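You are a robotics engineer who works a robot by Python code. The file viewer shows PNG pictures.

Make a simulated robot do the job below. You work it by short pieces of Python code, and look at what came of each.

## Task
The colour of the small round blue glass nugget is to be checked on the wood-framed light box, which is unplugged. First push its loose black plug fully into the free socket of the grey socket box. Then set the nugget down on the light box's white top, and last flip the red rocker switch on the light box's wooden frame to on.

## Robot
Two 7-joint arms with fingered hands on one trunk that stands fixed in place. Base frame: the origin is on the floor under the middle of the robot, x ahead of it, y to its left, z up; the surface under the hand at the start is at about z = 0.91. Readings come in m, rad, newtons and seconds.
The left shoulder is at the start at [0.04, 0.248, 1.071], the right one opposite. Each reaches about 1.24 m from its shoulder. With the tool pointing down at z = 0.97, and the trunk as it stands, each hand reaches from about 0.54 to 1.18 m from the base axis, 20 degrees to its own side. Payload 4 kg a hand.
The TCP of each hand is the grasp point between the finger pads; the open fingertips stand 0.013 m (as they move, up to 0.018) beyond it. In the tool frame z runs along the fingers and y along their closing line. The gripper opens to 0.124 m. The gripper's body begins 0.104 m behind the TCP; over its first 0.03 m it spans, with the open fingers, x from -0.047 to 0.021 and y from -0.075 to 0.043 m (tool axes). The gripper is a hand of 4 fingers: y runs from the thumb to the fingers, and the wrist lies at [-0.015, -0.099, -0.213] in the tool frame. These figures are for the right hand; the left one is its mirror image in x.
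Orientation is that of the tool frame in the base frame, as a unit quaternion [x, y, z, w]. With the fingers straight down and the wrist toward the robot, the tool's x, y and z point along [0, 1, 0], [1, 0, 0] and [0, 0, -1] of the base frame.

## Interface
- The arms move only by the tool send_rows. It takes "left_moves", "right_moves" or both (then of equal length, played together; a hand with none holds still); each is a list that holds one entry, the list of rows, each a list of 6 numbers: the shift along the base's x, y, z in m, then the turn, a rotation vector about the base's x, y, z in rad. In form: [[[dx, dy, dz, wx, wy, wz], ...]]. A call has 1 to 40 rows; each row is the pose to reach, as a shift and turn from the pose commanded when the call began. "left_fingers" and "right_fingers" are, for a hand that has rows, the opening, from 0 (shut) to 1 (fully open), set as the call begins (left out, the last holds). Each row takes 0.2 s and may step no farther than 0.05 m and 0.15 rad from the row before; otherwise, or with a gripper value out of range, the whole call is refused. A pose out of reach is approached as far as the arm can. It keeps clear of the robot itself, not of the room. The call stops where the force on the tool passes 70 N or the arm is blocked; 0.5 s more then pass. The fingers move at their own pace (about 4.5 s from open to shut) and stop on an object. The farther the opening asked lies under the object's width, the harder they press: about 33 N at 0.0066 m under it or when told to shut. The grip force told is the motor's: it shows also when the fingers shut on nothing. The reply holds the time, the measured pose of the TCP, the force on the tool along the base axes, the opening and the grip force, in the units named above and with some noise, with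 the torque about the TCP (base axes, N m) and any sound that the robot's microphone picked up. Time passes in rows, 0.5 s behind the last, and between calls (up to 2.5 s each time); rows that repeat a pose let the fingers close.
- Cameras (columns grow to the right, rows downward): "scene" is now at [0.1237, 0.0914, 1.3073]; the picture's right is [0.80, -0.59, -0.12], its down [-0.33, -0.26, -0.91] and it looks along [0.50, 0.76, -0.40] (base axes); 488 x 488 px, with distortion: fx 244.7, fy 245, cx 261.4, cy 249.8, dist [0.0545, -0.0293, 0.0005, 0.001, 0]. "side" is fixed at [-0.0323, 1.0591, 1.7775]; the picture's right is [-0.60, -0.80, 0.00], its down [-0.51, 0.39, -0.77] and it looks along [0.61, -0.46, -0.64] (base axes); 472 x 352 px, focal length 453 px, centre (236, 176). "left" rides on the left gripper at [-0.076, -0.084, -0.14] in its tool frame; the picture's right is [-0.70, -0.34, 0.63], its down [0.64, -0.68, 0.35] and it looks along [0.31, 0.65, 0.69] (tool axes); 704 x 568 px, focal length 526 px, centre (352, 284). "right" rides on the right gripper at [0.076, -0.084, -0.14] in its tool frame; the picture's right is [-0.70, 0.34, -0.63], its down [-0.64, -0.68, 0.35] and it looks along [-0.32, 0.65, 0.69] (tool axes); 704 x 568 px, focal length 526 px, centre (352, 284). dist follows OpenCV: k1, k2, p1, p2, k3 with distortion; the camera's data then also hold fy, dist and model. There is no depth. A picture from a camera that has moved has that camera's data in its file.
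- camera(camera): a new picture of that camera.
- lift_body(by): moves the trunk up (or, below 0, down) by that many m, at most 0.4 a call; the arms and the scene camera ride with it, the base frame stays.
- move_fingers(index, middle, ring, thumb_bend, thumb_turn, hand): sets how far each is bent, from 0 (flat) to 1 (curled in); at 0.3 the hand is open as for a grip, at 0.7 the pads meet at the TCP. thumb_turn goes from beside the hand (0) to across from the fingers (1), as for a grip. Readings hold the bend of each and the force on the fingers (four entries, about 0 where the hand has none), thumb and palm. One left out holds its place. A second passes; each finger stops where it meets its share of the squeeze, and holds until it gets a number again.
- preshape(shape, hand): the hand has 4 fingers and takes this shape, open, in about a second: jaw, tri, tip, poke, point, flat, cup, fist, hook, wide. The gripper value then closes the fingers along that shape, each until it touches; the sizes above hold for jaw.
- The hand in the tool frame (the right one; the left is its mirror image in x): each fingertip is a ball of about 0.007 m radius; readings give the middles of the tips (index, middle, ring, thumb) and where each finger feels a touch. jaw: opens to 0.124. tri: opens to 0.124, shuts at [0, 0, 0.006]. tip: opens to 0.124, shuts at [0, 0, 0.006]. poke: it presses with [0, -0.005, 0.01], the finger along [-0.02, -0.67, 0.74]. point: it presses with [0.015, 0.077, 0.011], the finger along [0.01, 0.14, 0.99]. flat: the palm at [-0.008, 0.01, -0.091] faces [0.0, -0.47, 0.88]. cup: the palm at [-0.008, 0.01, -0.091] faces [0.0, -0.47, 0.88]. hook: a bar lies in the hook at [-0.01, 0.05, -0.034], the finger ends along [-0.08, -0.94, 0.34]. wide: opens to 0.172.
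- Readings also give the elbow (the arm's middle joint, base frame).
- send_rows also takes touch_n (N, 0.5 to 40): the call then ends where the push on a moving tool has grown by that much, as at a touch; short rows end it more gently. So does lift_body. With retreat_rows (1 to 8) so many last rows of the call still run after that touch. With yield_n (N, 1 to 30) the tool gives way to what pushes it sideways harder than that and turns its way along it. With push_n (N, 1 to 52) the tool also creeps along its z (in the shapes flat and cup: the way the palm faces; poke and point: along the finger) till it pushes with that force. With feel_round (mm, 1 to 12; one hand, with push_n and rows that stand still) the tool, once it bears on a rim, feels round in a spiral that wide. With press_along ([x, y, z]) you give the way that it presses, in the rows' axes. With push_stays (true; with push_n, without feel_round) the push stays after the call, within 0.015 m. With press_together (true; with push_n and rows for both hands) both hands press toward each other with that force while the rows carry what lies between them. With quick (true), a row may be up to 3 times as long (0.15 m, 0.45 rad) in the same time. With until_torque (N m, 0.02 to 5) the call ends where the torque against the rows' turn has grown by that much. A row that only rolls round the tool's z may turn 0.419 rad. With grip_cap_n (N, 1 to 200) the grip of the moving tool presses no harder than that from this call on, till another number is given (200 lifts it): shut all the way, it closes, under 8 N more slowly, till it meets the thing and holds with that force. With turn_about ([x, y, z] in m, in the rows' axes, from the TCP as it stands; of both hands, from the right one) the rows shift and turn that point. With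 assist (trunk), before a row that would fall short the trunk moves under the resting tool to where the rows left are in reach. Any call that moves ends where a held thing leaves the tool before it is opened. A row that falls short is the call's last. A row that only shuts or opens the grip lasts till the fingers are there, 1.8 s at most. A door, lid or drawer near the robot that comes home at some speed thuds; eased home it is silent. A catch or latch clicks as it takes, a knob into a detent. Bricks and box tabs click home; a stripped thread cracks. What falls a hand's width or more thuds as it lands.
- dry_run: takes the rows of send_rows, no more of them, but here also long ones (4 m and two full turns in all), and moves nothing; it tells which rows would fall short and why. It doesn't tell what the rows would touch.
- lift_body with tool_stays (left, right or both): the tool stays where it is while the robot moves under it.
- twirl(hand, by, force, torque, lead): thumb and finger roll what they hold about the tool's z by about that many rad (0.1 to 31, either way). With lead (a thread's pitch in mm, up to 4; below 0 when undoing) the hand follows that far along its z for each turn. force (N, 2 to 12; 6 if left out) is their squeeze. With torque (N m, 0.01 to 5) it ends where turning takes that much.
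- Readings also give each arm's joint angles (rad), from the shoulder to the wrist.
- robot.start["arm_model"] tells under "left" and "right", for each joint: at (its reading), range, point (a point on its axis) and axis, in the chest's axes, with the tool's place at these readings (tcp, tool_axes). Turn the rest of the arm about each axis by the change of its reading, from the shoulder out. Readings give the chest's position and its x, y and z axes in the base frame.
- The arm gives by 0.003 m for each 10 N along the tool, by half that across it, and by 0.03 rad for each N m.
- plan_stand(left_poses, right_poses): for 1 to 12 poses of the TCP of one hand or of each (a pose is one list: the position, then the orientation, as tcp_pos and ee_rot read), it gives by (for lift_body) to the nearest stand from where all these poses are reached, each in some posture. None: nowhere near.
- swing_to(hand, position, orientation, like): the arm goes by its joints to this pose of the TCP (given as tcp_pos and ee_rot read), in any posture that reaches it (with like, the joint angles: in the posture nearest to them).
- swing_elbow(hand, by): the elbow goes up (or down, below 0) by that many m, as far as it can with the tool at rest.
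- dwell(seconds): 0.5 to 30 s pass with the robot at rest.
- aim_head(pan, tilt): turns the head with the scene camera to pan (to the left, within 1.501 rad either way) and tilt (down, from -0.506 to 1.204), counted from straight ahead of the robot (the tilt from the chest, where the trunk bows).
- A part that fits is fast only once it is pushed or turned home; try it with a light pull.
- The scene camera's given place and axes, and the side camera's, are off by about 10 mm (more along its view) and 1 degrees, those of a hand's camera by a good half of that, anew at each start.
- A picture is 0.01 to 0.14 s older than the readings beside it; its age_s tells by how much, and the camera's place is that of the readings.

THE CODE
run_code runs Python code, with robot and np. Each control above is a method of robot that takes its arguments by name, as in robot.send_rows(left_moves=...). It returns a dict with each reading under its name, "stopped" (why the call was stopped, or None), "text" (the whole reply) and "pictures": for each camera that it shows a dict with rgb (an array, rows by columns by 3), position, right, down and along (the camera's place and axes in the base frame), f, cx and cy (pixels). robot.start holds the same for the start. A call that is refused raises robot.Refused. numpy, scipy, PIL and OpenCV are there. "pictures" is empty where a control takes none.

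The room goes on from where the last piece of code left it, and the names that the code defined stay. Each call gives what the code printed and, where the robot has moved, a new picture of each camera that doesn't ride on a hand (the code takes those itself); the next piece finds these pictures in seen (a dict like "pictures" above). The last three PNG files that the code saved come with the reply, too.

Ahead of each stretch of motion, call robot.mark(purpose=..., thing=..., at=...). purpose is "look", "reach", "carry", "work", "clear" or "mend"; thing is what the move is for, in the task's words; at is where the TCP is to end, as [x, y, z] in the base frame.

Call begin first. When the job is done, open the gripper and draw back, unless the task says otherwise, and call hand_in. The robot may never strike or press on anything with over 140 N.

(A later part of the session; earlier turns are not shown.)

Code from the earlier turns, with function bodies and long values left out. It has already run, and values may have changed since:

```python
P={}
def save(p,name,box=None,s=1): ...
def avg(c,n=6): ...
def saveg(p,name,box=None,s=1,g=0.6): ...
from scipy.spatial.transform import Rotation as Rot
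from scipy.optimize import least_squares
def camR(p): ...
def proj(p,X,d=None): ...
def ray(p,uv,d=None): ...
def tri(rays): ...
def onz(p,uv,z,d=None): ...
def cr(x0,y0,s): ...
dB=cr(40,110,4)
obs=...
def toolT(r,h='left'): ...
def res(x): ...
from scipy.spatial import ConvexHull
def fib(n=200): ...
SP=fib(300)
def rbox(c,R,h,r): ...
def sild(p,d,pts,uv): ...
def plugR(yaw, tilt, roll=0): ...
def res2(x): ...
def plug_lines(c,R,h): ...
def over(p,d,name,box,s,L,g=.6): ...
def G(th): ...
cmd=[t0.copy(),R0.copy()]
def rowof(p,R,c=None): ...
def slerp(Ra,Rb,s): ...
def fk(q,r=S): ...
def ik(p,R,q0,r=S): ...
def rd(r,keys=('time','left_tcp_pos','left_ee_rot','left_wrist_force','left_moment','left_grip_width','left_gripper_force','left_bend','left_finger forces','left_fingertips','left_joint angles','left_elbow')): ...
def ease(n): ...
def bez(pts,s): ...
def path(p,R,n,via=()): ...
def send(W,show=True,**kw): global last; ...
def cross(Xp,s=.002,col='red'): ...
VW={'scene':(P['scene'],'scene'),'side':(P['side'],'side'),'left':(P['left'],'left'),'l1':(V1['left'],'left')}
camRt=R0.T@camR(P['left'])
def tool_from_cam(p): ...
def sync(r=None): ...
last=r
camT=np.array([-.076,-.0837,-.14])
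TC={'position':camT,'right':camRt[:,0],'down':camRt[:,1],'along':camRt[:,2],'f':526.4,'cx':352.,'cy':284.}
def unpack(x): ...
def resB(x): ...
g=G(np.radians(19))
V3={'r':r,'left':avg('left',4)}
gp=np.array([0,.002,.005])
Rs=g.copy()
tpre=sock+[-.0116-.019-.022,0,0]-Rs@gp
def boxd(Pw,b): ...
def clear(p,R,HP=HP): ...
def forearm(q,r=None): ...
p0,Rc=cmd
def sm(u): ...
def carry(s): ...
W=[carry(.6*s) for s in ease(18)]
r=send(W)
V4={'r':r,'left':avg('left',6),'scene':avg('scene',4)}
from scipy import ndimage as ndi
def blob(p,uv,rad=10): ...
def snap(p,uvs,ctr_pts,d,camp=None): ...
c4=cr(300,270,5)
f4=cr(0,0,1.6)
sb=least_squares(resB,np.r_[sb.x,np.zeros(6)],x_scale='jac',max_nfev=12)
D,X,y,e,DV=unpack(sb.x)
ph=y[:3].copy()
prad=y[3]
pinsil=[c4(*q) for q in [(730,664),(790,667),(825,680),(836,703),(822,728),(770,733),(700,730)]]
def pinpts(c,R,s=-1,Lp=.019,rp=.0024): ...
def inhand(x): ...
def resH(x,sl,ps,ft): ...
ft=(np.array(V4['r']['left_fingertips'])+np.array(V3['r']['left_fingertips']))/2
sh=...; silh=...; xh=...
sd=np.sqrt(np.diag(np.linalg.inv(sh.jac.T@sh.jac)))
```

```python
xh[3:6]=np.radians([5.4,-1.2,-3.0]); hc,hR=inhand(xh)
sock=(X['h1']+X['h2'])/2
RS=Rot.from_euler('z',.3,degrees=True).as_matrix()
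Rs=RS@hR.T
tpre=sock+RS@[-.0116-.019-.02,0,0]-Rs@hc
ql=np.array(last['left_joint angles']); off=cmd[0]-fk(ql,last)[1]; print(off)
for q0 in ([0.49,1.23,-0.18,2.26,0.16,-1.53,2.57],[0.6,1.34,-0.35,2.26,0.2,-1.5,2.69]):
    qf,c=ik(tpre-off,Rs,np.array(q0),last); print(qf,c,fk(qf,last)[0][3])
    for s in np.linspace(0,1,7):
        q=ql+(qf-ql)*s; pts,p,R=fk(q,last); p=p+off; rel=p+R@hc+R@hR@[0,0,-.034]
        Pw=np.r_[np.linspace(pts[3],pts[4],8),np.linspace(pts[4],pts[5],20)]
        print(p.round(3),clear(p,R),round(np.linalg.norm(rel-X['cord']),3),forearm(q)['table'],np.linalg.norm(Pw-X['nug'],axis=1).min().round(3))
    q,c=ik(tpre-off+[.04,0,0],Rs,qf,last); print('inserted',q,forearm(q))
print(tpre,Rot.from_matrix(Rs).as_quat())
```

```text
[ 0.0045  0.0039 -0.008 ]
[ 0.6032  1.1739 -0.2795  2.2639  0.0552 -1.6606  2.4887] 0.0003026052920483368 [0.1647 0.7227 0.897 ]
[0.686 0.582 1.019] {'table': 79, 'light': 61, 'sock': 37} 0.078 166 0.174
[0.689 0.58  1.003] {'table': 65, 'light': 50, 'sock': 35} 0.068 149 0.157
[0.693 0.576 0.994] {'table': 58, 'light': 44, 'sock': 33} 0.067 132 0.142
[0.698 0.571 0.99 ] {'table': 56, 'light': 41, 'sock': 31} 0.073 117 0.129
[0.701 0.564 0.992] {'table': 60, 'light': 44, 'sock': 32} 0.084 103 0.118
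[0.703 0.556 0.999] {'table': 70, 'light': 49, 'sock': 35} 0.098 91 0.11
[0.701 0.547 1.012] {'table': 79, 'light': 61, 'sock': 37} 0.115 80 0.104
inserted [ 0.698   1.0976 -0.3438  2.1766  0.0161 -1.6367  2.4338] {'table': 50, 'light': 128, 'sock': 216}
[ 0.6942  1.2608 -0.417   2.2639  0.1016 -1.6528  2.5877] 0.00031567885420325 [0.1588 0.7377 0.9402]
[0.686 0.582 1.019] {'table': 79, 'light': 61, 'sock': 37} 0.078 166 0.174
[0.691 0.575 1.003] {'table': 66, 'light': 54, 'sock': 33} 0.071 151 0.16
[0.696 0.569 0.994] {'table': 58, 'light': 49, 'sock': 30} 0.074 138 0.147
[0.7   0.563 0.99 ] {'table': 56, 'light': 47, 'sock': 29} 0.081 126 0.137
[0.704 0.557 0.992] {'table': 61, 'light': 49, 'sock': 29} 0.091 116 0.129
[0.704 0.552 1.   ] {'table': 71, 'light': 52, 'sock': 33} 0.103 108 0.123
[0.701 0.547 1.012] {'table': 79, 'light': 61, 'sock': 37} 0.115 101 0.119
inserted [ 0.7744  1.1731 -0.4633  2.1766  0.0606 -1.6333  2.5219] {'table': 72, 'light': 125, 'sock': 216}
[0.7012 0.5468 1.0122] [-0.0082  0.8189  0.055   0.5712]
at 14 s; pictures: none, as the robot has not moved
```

```python
print('edge',onz(P['side'],dB(1120,652),.912,D['side']),onz(P['side'],dB(655,965),.912,D['side']))
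qf,c=ik(tpre-off,Rs,np.array([0.86,1.35,-0.63,2.26,0.15,-1.64,2.69]),last); print(qf,c,fk(qf,last)[0][3])
mn=99
for s in np.linspace(0,1,9):
    q=ql+(qf-ql)*s; pts,p,R=fk(q,last); p=p+off; cl=clear(p,R); mn=min(mn,*cl.values())
    pin=max((p+R@hc+R@hR@[.031,sg*.0095,0])[0] for sg in(-1,1)); assert pin<.75
q,c=ik(tpre-off+[.04,0,0],Rs,qf,last); print('inserted',q,forearm(q),mn)
assert mn>20 and forearm(q)['table']>85
r=robot.swing_to(hand='left',position=[float(v) for v in tpre],orientation=[float(v) for v in Rot.from_matrix(Rs).as_quat()],like=[float(v) for v in qf]); rd(r); last=r
cmd=[tpre.copy(),Rs.copy()]; print(r['stopped'],sync())
V5={'r':r,'left':avg('left',8),'scene':avg('scene',6),'side':avg('side',6)}
saveg(V5['left'],'a.png',None,1.6,.6)
saveg(V5['scene'],'b.png',(270,170,400,290),8,.6)
saveg(V5['side'],'c.png',(170,130,280,235),9,.5)
```

```text
edge [0.3987 0.4821 0.912 ] [0.3986 0.8137 0.912 ]
[ 0.8641  1.3396 -0.6319  2.2639  0.1461 -1.6408  2.6844] 9.578985354567554e-07 [0.1547 0.7482 0.984 ]
inserted [ 0.9158  1.2526 -0.6532  2.1767  0.1108 -1.6247  2.622 ] {'table': 97, 'light': 127, 'sock': 216} 24
time: 17.6
left_tcp_pos: [0.701, 0.5457, 1.0127]
left_ee_rot: [-0.008, 0.82, 0.056, 0.57]
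left_wrist_force: [-0.2, 1.2, -2.6]
left_moment: [0.06, 0.0, 0.04]
left_grip_width: 0.0348
left_gripper_force: 32.6
left_shape: tri
left_bend: [0.56, 0.57, 1.0, 0.59, 1.0]
left_finger forces: [17.6, 17.9, 0.2, 0.1, 34.9, 0.0]
left_fingertips: [[-0.0085, 0.0277, 0.0063], [0.0105, 0.0267, 0.0057], [0.0248, -0.006, -0.0791], [0.0015, -0.0218, 0.0077]]
left_touch: [[-0.0075, 0.0242, 0.0053], [0.0103, 0.0233, 0.0051], -, [-0.0013, -0.0121, -0.0064]]
left_joint angles: [0.81, 1.321, -0.571, 2.265, 0.127, -1.648, 2.662]
left_elbow: [0.1531, 0.7479, 0.9729]
chest position: [0.0053, 0.0021, 1.0739]
None [ 0.0001 -0.     -0.0002]
at 18 s; pictures: scene, side, a.png, b.png, c.png
```

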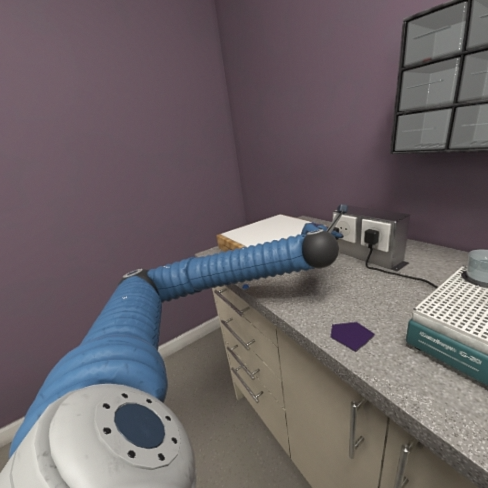

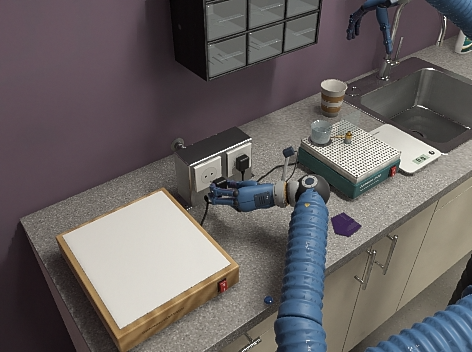

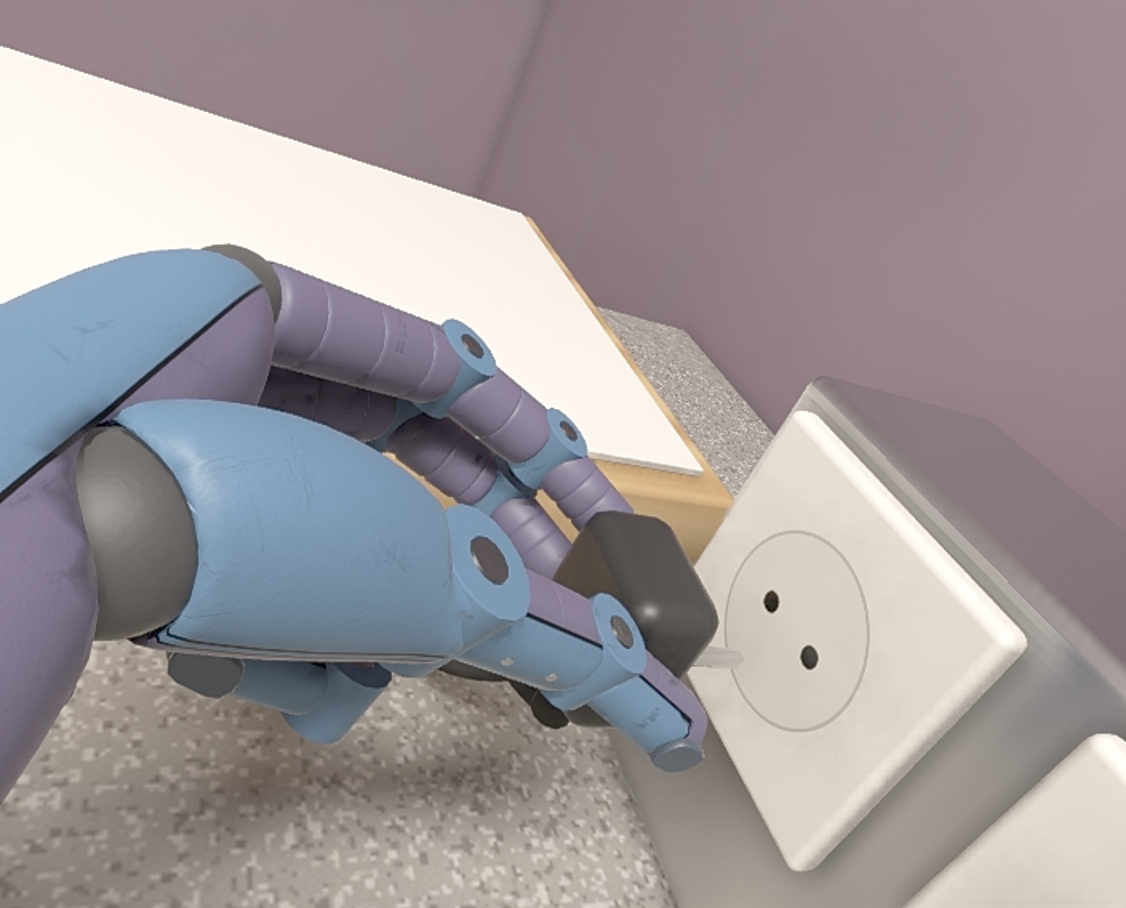

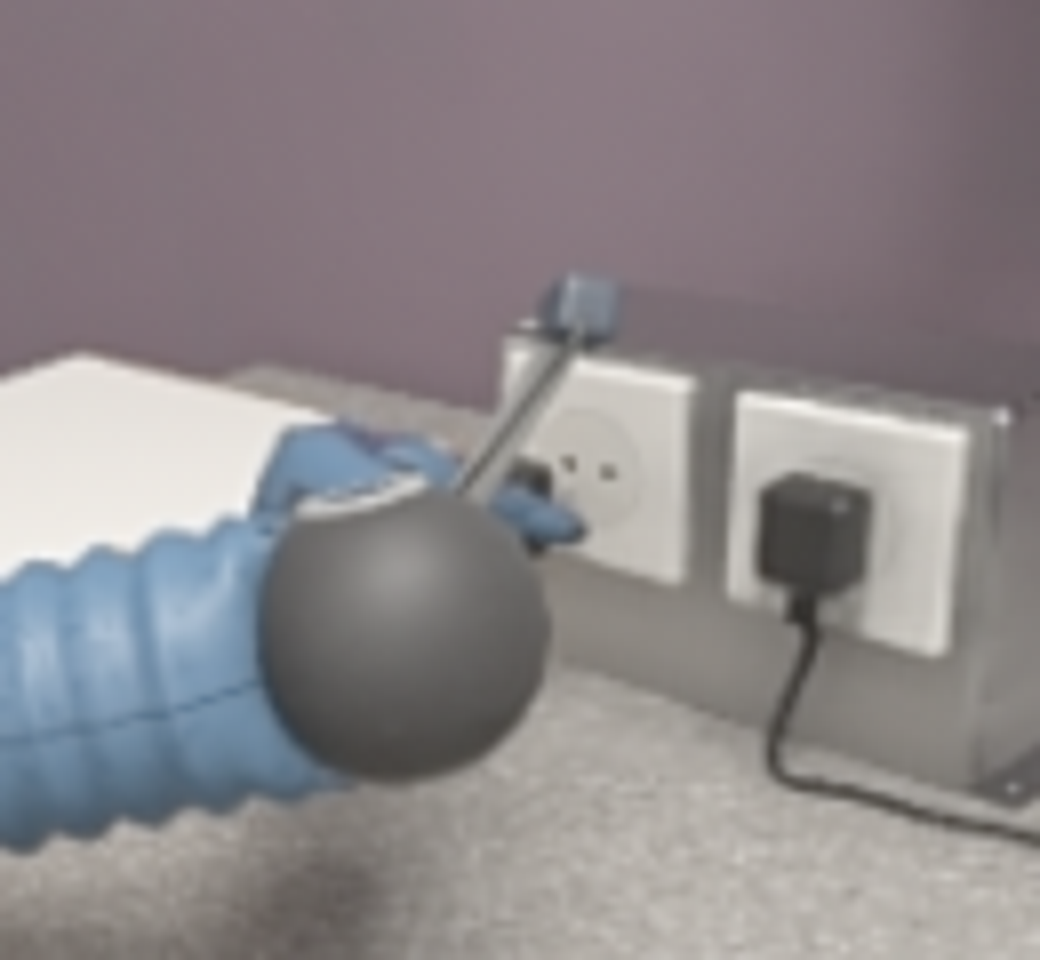

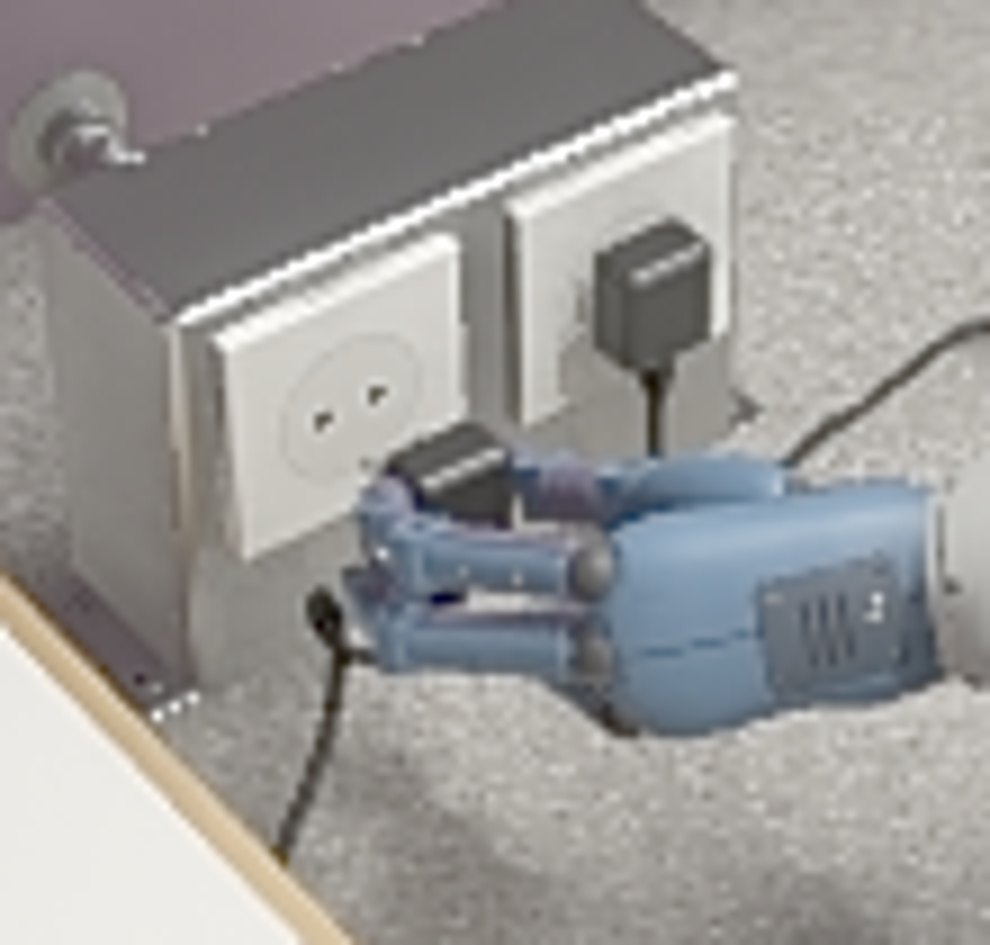

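```python
VW['l5']=(V5['left'],'left')
TC['rgb']=V5['left']['rgb']; over(TC,D['left'],'a.png',(320,305,530,470),6,plug_lines(hc,hR,ph),.6)
saveg(V5['left'],'b.png',(420,390,480,435),18,1.6)
for n,uv in [('h1',f4(771,601)),('h2',f4(809,657))]:
    obs[n]['l5']=blob(V5['left'],uv,13); print(n,obs[n]['l5'],proj(V5['left'],X[n],D['left']))
```

```text
h1 (np.float64(482.3485392452147), np.float64(376.5238769328581)) [479.3533 374.3067]
h2 (np.float64(505.96059426485823), np.float64(411.42355056194776)) [502.8799 409.0044]
at 18 s; pictures: a.png, b.png
```

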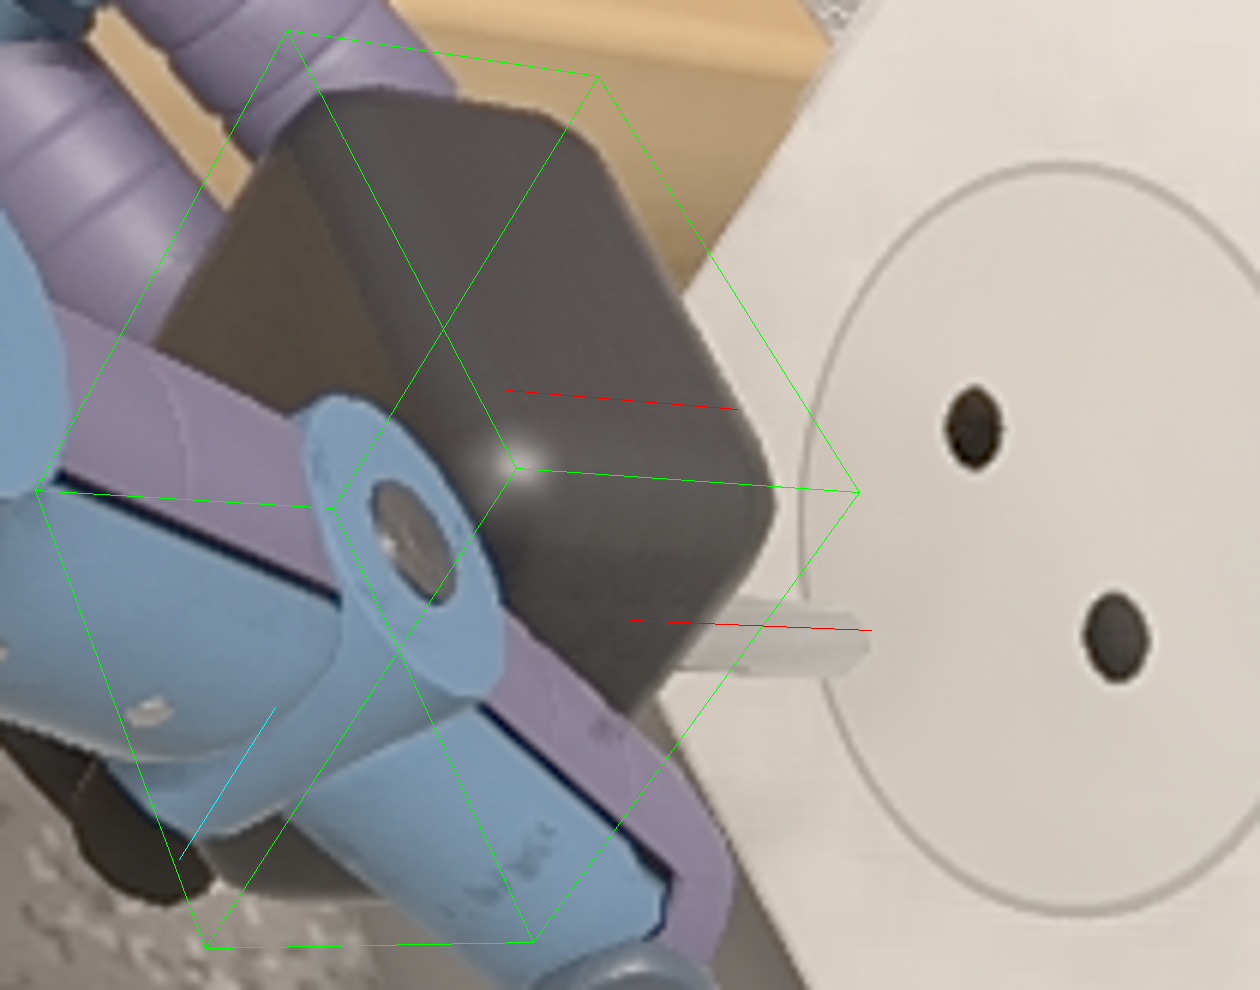

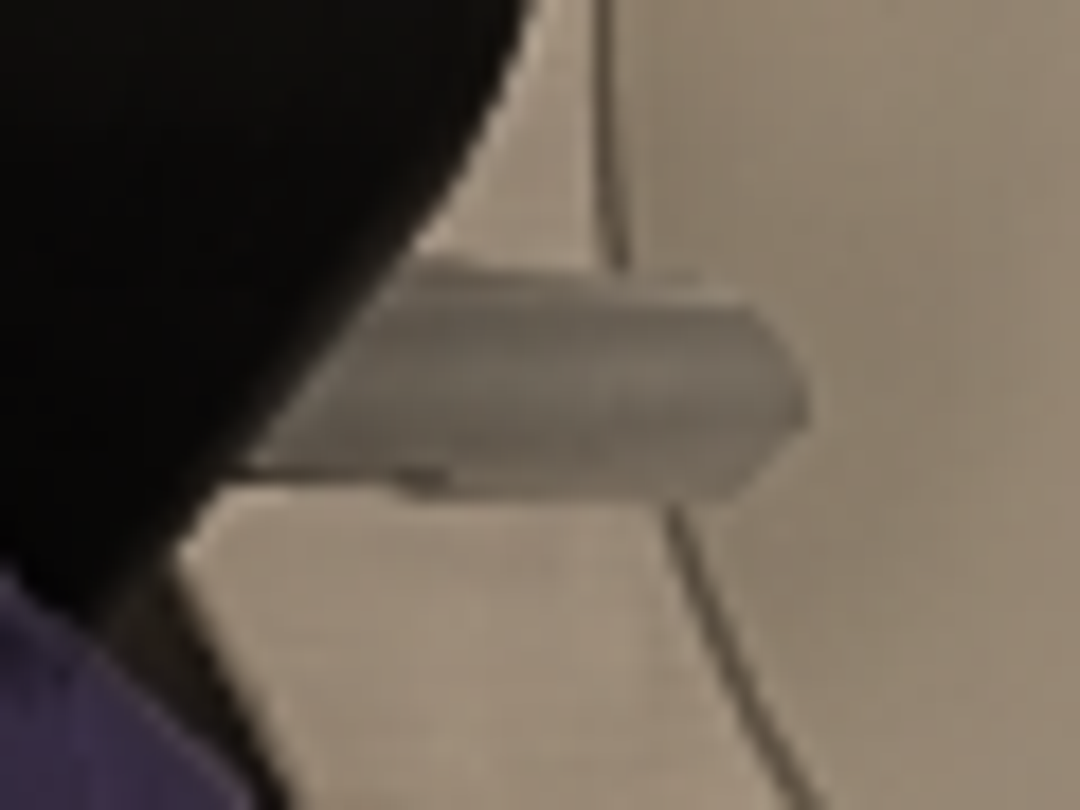

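```python
def ringpts(c,yaw,r,ang): return c+ (np.stack([0*ang,np.cos(ang),np.sin(ang)],1)*r)@Rot.from_euler('z',yaw).as_matrix().T
def findring(v,d,w):
    p=VW[v][0]; gI=ndi.gaussian_filter(np.asarray(p['rgb']).mean(2),.6); ang=np.linspace(0,2*np.pi,48,endpoint=False)
    sh=(np.array(obs['h1'][v])+obs['h2'][v])/2-(proj(p,X['h1'],d)+proj(p,X['h2'],d))/2
    U=proj(p,ringpts(sock,0,.025,ang),d)+sh; c=proj(p,sock,d)+sh; out=[]
    for u in U:
        n=(u-c)/np.linalg.norm(u-c); s=np.arange(-w,w,.05); pr=ndi.map_coordinates(gI,[u[1]+s*n[1]-.5,u[0]+s*n[0]-.5],order=3)
        k=np.argmin(pr); q=u+n*s[k]
        if 5<k<len(s)-5 and not (v=='l5' and q[0]<466 and 400<q[1]<422): out.append(q)
    return np.array(out)
rings={'l4':findring('l4',DV['l4'],4),'l5':findring('l5',D['left'],3.5),'left':findring('left',DV['left'],3)}
print({k:len(v) for k,v in rings.items()})
def ringres(v,d,c,yaw,r):
    p=VW[v][0]; R=camR(p); t=p['position']+R@d[:3]; R=R@Rot.from_rotvec(d[3:]).as_matrix()
    V=np.c_[(rings[v]-[p['cx'],p['cy']])/p['f'],np.ones(len(rings[v]))]@R.T; n=np.array([np.cos(yaw),np.sin(yaw),0])
    lam=((c-t)@n)/(V@n); return (np.linalg.norm(t+V*lam[:,None]-c,axis=1)-r)/lam*p['f']
a5=cr(320,305,6); b5=cr(420,390,18); d5=cr(170,130,9); s5=cr(270,170,8)
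obs['A']['l5']=f4(523,213); obs['B']['l5']=f4(703,472)
sil5=[a5(*q) for q in [(160,335),(195,268),(230,205),(265,150),(295,112),(330,92),(380,87),(450,97),(530,108),(570,125),(600,155),(640,222),(690,310),(740,400),(765,455),(776,505),(762,555),(740,592),(665,685),(640,712),(235,886),(290,897),(350,898)]]
pin5=[b5(*q) for q in [(470,260),(560,268),(680,275),(750,305),(812,400),(730,497),(640,503),(500,502)]]
VW['side5']=(V5['side'],'side')
sil5s=[d5(*q) for q in [(388,465),(420,443),(465,422),(490,430),(517,500)]]
hv=['left','l1','l4','l5']
ft5=np.array(V5['r']['left_fingertips'])
nB=len(sb.x)+6
def toolpose(v,e):
    p=VW[v][0]; R=camR(p); t=p['position']+R@e[:3]; R=R@Rot.from_rotvec(e[3:]).as_matrix()@camRt.T; return t-R@camT,R
def resC(x):
    r=list(resB(x[:nB])); D,X,y,e,DV=unpack(x[:nB]); z=x[nB:]
    c=(X['h1']+X['h2'])/2; yaw=z[0]; dy=np.array([-np.sin(yaw),np.cos(yaw),0])
    r+=list((X['h1']-X['h2']-.019*dy)/.0001); v=X['p1bl']-X['p2br']; r.append((np.arctan2(-v[0],v[1])-yaw)/.003)
    for v in rings: r+=list(ringres(v,DV[v],c,yaw,z[1])/.25)
    hc,hR=inhand(z[2:8]); pts=rbox(hc,hR,y[:3],y[3])
    r+=list(sild(TC,D['left'],pts,sil5)/.5)+list(sild(TC,D['left'],pinpts(hc,hR,-1,z[8],z[9]),pin5)/.5)
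    r+=[(z[8]-.019)/.001]
    for i in(0,1): r.append(((hR.T@(ft5[i]-hc))[1]-y[1]-.006)/.0012)
    t,R=toolpose('l5',e[3]); r+=list(sild(V5['side'],D['side'],pts@R.T+t,sil5s)/.5)
    return np.array(r)
sc_=least_squares(resC,np.r_[sb.x,np.zeros(6),0,.025,xh],x_scale='jac',max_nfev=15,loss='soft_l1',f_scale=2)
D,X,y,e,DV=unpack(sc_.x[:nB]); z=sc_.x[nB:]
print(sc_.cost,len(sc_.fun),D['left'],e,y,z[:5],np.degrees(z[5:8]),z[8:]); print(sc_.fun[-40:].round(1))
sock=(X['h1']+X['h2'])/2; hc,hR=inhand(z[2:8]); t,R=toolpose('l5',e[3])
print('sock',sock,'plug',t+R@hc,np.degrees(Rot.from_matrix(R@hR).as_rotvec()),'tool',t,cmd[0])
for sg,n in((1,'h1'),(-1,'h2')): print(1000*(X[n]-(t+R@(hc+hR@[y[0]+z[8],sg*.0095,0]))))
```

```text
{'l4': 48, 'l5': 45, 'left': 48}
85.58109273219989 455 [-0.0024  0.005  -0.0067  0.0117 -0.0004  0.011 ] [[-0.0005 -0.0002 -0.0005 -0.0001  0.0002  0.0005]
 [ 0.0003 -0.001  -0.0002  0.0006  0.0003 -0.0003]
 [-0.0005 -0.0003  0.0004  0.0003 -0.0002 -0.    ]
 [-0.0007 -0.0004  0.0007  0.0003 -0.0009  0.0001]] [0.0118 0.0175 0.0196 0.0062 0.7072 0.6234 0.9411 0.9511 0.2204 0.0065 0.7453 0.448  1.0103] [-0.0013  0.0244  0.0005  0.0043  0.0061] [ 5.3016 -0.9337 -0.2899] [0.0187 0.0023]
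[ 0.4 -1.4  0.2  1.   0.5 -0.2 -0.3 -0.2 -0.   0.3 -0.5 -0.8  0.   0.6  0.9 -0.4 -0.2 -0.3  1.1  0.5 -0.5  0.2 -0.9 -0.6  0.3  0.   0.1 -1.   0.5
 -0.5 -0.1  0.5 -0.3 -0.2 -1.1 -0.6 -0.8 -0.4 -0.3  0.5]
sock [0.7572 0.5514 1.0101] plug [0.7064 0.552  1.0091] [ 2.5786  0.4794 -0.3575] tool [0.7012 0.5471 1.0113] [0.7013 0.5468 1.012 ]
[20.2558 -0.4845  0.816 ]
[20.3332 -0.4304  1.6913]
at 18 s; pictures: none, as the robot has not moved
```

```python
ph=y[:3].copy(); prad=y[3]
dR=Rot.from_rotvec(np.radians([-2.4,-.4,.3])).as_matrix()
pcur=t+R@hc; ptar=sock+[-(ph[0]+.019)-.002,0,0]
Rn=dR@cmd[1]; tn=cmd[0]+(ptar-dR@R@hc)-t
robot.mark(purpose='work',thing='loose black plug',at=[float(v) for v in tn+[.021,0,0]])
W=[(bez([cmd[0],tn-[.012,0,0],tn],s),slerp(cmd[1],Rn,min(1,1.3*s))) for s in ease(5)]
r=send(W)
V6={'r':r,'left':avg('left',8),'side':avg('side',6)}
TC['rgb']=V6['left']['rgb']; over(TC,D['left'],'a.png',(320,305,530,470),6,plug_lines(hc,hR,ph),.6)
saveg(V6['left'],'b.png',(430,390,490,435),18,1.)
saveg(V6['side'],'c.png',(190,155,240,205),18,.8)
```

```text
time: 18.8
left_tcp_pos: [0.7179, 0.547, 1.0145]
left_ee_rot: [-0.021, 0.817, 0.039, 0.574]
left_wrist_force: [-1.1, 2.2, -1.5]
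left_moment: [0.06, 0.07, 0.04]
left_grip_width: 0.0344
left_gripper_force: 33.2
left_shape: tri
left_bend: [0.56, 0.57, 1.0, 0.59, 1.0]
left_finger forces: [16.8, 17.5, 0.1, 0.0, 33.1, 0.1]
left_fingertips: [[-0.0075, 0.0278, 0.0066], [0.0105, 0.0267, 0.0057], [0.0248, -0.006, -0.0791], [-0.0008, -0.0208, 0.0078]]
left_touch: [[-0.0088, 0.024, 0.0058], [0.01, 0.0233, 0.0048], -, [-0.0022, -0.0111, -0.0064]]
left_joint angles: [0.827, 1.279, -0.56, 2.227, 0.136, -1.637, 2.656]
left_elbow: [0.1706, 0.7399, 0.9591]
left joints allow a turn about the tool's z of: [2.443, -0.873]
chest position: [0.0056, 0.0021, 1.0739]
stopped None err mm [-1.4537  0.8057  1.319 ] deg [ 0.0712 -0.0929 -0.1614]
at 19 s; pictures: scene, side, a.png, b.png, c.png
```

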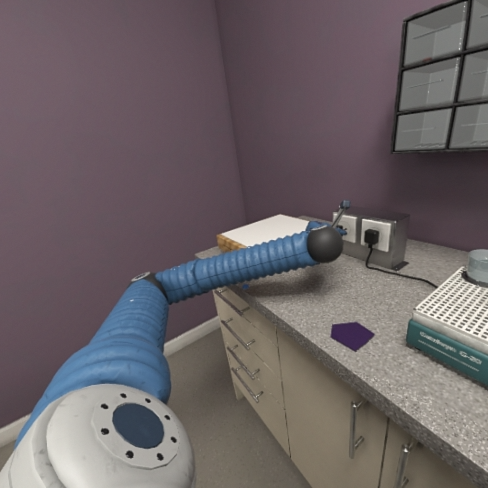

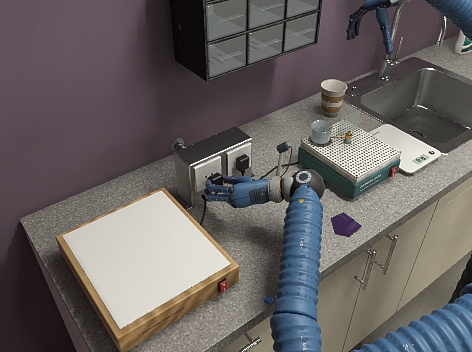

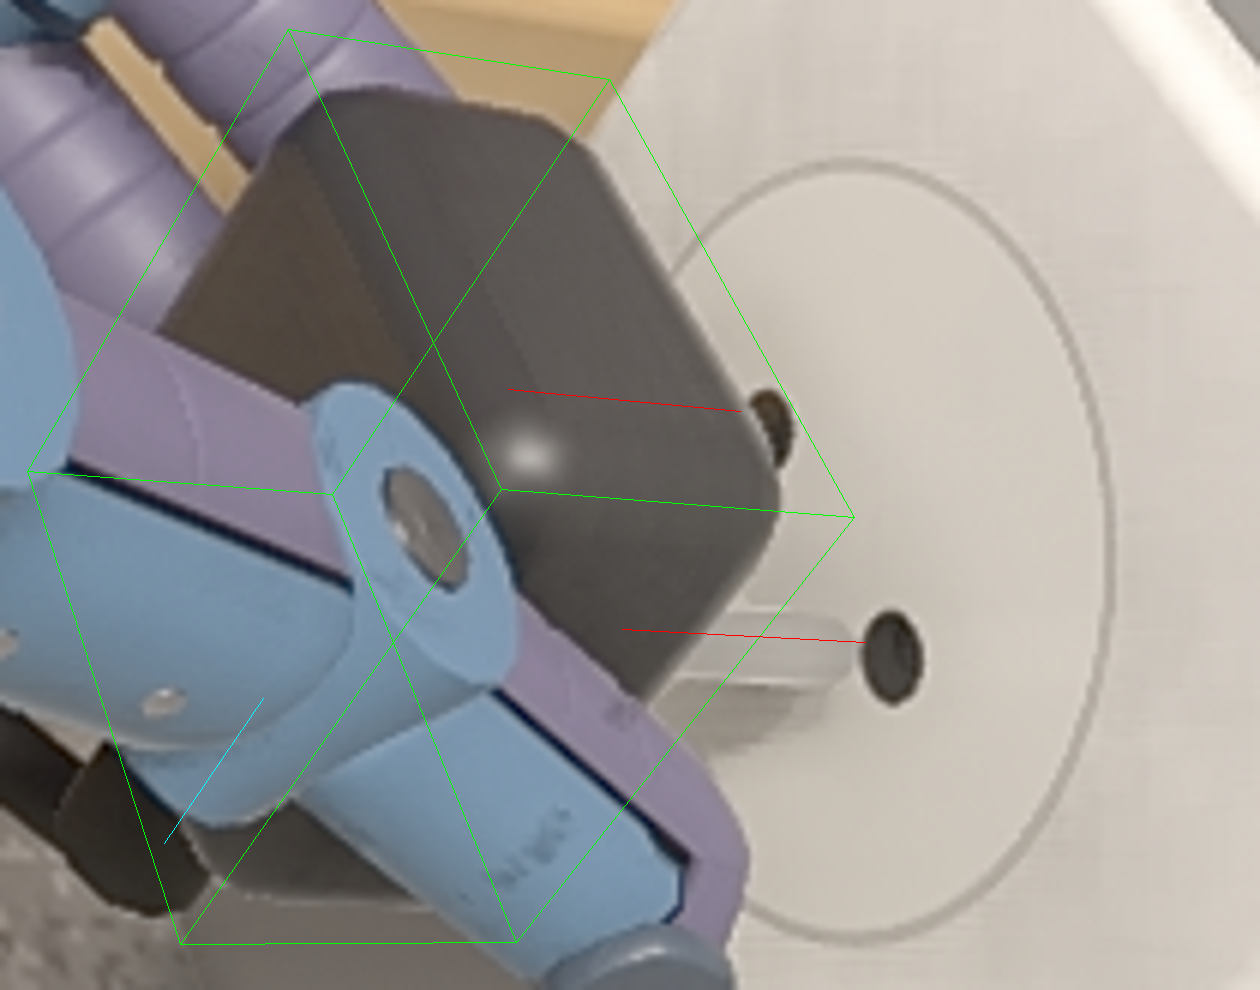

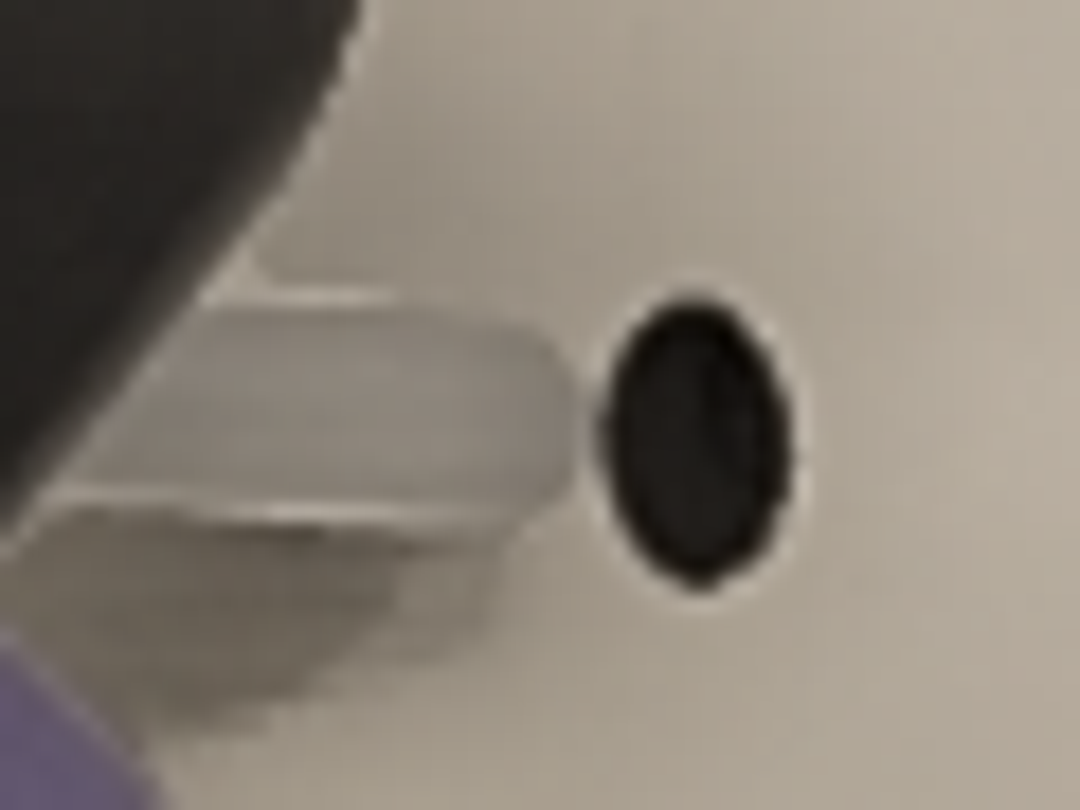

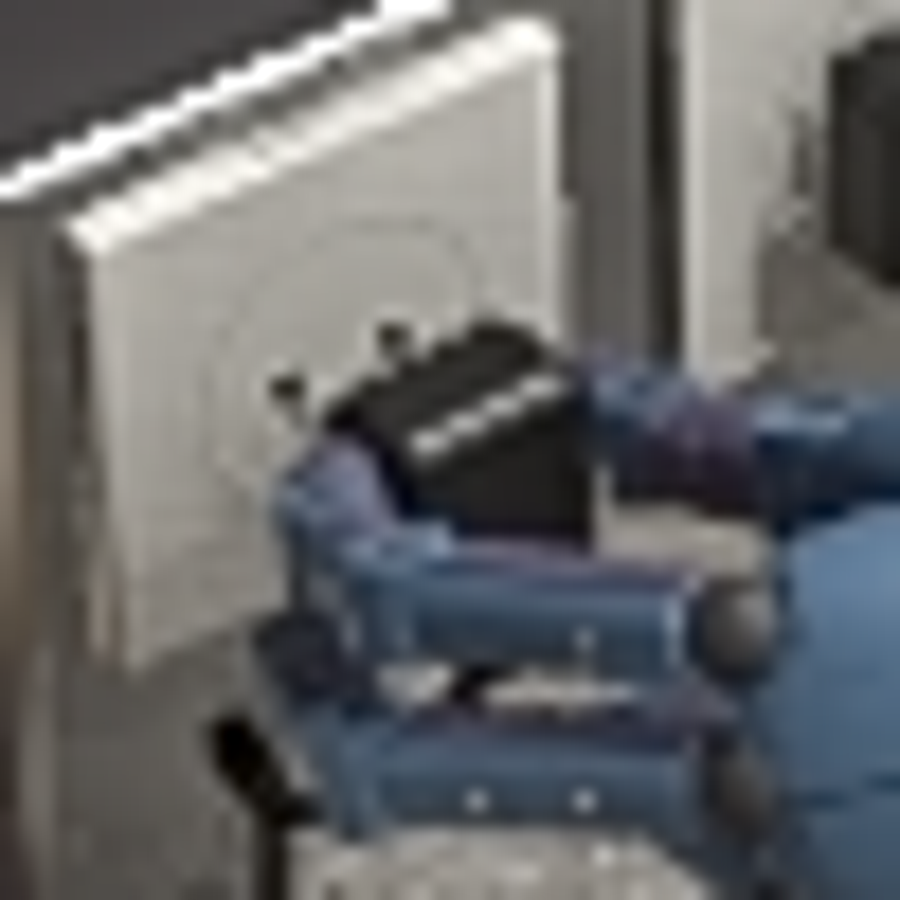

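```python
VW['l6']=(V6['left'],'left')
h2=np.array(blob(V6['left'],a5(892,657),10)); obs['h2']['l6']=h2; obs['h1']['l6']=h2+proj(V6['left'],X['h1'],D['left'])-proj(V6['left'],X['h2'],D['left'])
rg=findring('l6',D['left'],3.5); rings['l6']=rg[(rg[:,0]>448)|(rg[:,1]<345)]
del obs['h1']['l6'],obs['h2']['l6']
b6=cr(430,390,18)
sil6=[a5(*q) for q in [(162,322),(195,262),(230,200),(265,150),(300,110),(335,93),(385,87),(455,97),(530,113),(570,132),(600,160),(640,222),(690,302),(740,390),(770,450),(780,500),(765,552),(738,595),(670,668),(645,695),(250,889),(300,899),(380,900)]]
pin6=[b6(*q) for q in [(250,293),(400,300),(520,330),(578,420),(520,515),(400,527),(250,517)]]
ft6=np.array(V6['r']['left_fingertips'])
def res6(x):
    e6=x[:6]; hc,hR=inhand(x[6:]); d=D['left']+e6
    r=list((e6-e[3])/[.001,.001,.001,.002,.002,.002])+list(ringres('l6',d,sock,z[0],z[1])/.25)+list((proj(V6['left'],X['h2'],d)-h2)/.3)
    r+=list(sild(TC,D['left'],rbox(hc,hR,ph,prad),sil6)/.5)+list(sild(TC,D['left'],pinpts(hc,hR,-1,z[8],z[9]),pin6)/.5)
    for i in(0,1): r.append(((hR.T@(ft6[i]-hc))[1]-ph[1]-.006)/.0012)
    return np.r_[r,(x[6:9]-z[2:5])/.0006]
s6=least_squares(res6,np.r_[e[3],z[2:8]],x_scale='jac',loss='soft_l1',f_scale=2)
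hc,hR=inhand(s6.x[6:]); t,R=toolpose('l6',s6.x[:6]); print(s6.cost,s6.x[:9],np.degrees(s6.x[9:]))
print('plug',t+R@hc,np.degrees(Rot.from_matrix(R@hR).as_rotvec()),'tool',t,cmd[0])
for sg,n in((1,'h1'),(-1,'h2')): print(1000*(X[n]-(t+R@(hc+hR@[ph[0]+z[8],sg*.0095,0]))))
print([ (hR.T@(f-hc)).round(4) for f in ft6])
```

```text
14.148357357810303 [-0.0014  0.0006  0.001  -0.0006 -0.0015  0.0008  0.0007  0.0047  0.0062] [ 5.1566  2.9042 -1.9709]
plug [0.7243 0.5527 1.0105] [-1.3505  3.7241  0.4767] tool [0.7191 0.5475 1.0131] [0.7194 0.5462 1.0132]
[ 2.5473 -1.5909  1.879 ]
[ 2.33   -1.523   1.4577]
[array([0.0009, 0.0227, 0.0092]), array([-0.0049,  0.0222, -0.0079]), array([-0.0876, -0.0173, -0.0003]), array([ 0.0039, -0.0253, -0.0005])]
at 19 s; pictures: none, as the robot has not moved
```

```python
dR=Rot.from_rotvec(np.radians([.8,-2.8,-.3])).as_matrix()
tipT=hc+hR@[ph[0]+z[8],0,0]
tip0=cmd[0]+cmd[1]@tipT; Rn=dR@cmd[1]
tn=tip0+[0,-.001,.001]-Rn@tipT
W=[(tn+[dx,0,0],Rn) for dx in [.0005,.002,.004,.006,.008,.011,.014,.017,.020,.022]]
tin=tn.copy(); Rin=Rn.copy()
r=send(W,touch_n=12)
V7={'r':r,'left':avg('left',4)}
TC['rgb']=V7['left']['rgb']; over(TC,D['left'],'a.png',(320,305,530,470),6,plug_lines(hc,hR,ph),.6)
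print(tn)
```

```text
time: 21.6
left_tcp_pos: [0.7344, 0.5456, 1.0137]
left_ee_rot: [-0.019, 0.804, 0.047, 0.593]
left_wrist_force: [-4.3, 2.2, -1.7]
left_moment: [0.02, 0.07, 0.04]
left_grip_width: 0.0344
left_gripper_force: 32.7
left_shape: tri
left_bend: [0.56, 0.57, 1.0, 0.59, 1.0]
left_finger forces: [17.8, 19.1, 0.1, 0.1, 35.8, 0.1]
left_fingertips: [[-0.0076, 0.0283, 0.0062], [0.0096, 0.0283, 0.0058], [0.0248, -0.006, -0.0791], [0.0012, -0.021, 0.0079]]
left_touch: [[-0.0091, 0.0235, 0.006], [0.0103, 0.0241, 0.0043], -, [-0.0003, -0.0114, -0.0072]]
left_joint angles: [0.838, 1.246, -0.586, 2.196, 0.066, -1.616, 2.67]
left_elbow: [0.1834, 0.734, 0.9489]
left joints allow a turn about the tool's z of: [2.443, -1.047]
chest position: [0.0047, 0.0032, 1.0751]
stopped in row 10 (left hand): the force on the tool changed by as much as was asked; the commanded pose now lies on the row's line, as far along as the tool got
stopped stopped in row 10 (left hand): the force on the tool changed by as much as was asked; the commanded pose now lies on the row's line, as far along as the tool got err mm [-6.7442  0.2704  1.3407] deg [0.2495 0.0984 0.4317]
[0.7191 0.5453 1.0124]
at 22 s; pictures: scene, side, a.png
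```

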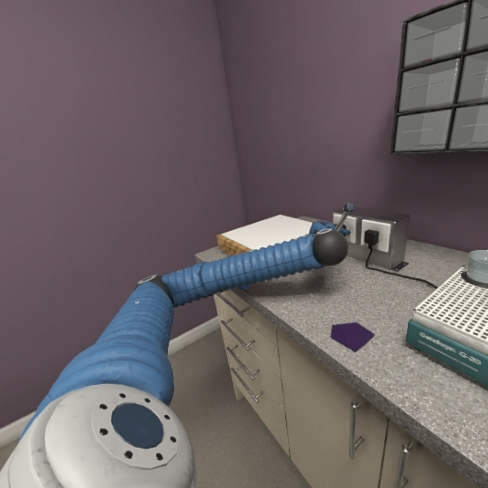

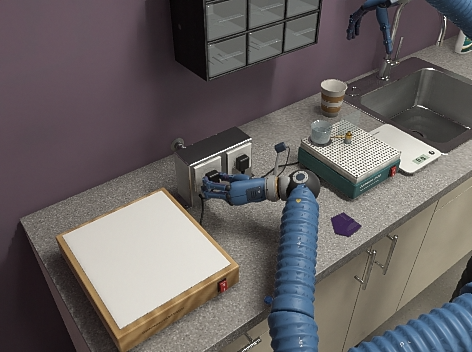

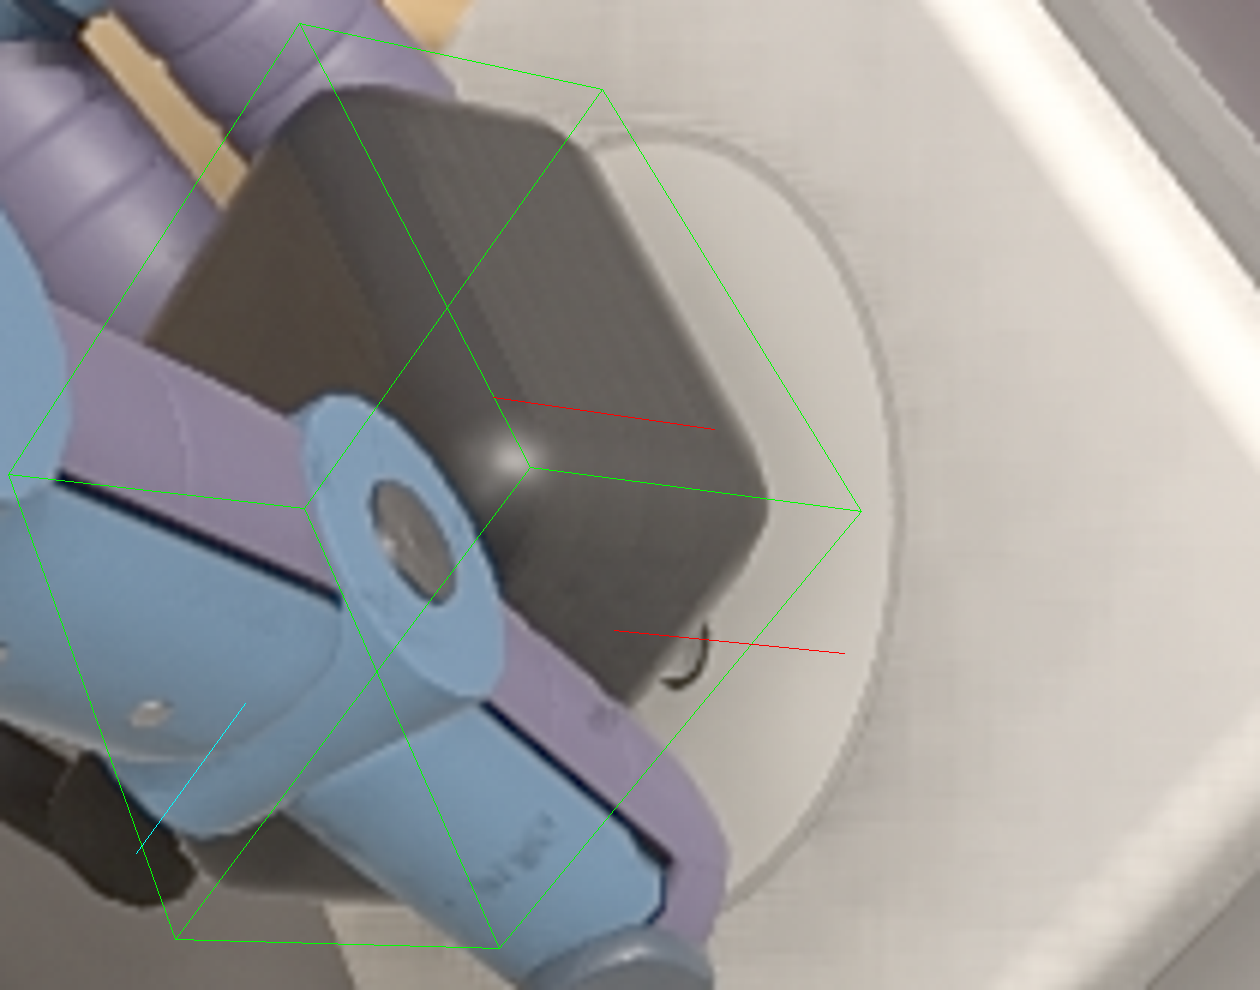

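```python
cmd[1]=Rin.copy(); print(sync(),cmd[0],forearm(last['left_joint angles']))
c0=cmd[0].copy()
W=[(c0+[dx,0,0],Rin) for dx in np.arange(1,10)*.0018]
r=send(W,touch_n=38)
V8={'r':r,'left':avg('left',4),'side':avg('side',6)}
TC['rgb']=V8['left']['rgb']; over(TC,D['left'],'a.png',(320,305,530,470),6,plug_lines(hc,hR,ph),.6)
saveg(V8['side'],'c.png',(190,140,260,205),15,.8)
```

```text
[ 0.0018 -0.0003 -0.0014] [0.7362 0.5453 1.0123] {'table': 92, 'light': 131, 'sock': 225}
time: 23.9
left_tcp_pos: [0.7412, 0.5447, 1.014]
left_ee_rot: [-0.025, 0.805, 0.047, 0.591]
left_wrist_force: [-30.1, -2.4, -2.1]
left_moment: [-0.2, 0.13, 0.39]
left_grip_width: 0.0332
left_gripper_force: 32.8
left_shape: tri
left_bend: [0.55, 0.56, 1.0, 0.61, 1.0]
left_finger forces: [19.9, 19.9, 0.1, 0.0, 46.8, 0.1]
left_fingertips: [[-0.0083, 0.0285, 0.0064], [0.0093, 0.0285, 0.0058], [0.0248, -0.006, -0.0791], [0.0032, -0.02, 0.0078]]
left_touch: [[-0.0078, 0.0243, 0.0044], [0.0094, 0.025, 0.0053], -, [-0.0007, -0.009, -0.0091]]
left_joint angles: [0.852, 1.215, -0.588, 2.175, 0.058, -1.627, 2.653]
left_elbow: [0.1928, 0.7302, 0.9341]
left joints allow a turn about the tool's z of: [2.443, -1.222]
chest position: [0.0021, 0.0026, 1.0745]
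heard: snap
stopped None err mm [-11.2405  -0.5952   1.7361] deg [-0.1674  0.321   0.9921]
at 24 s; pictures: scene, side, a.png, c.png
```

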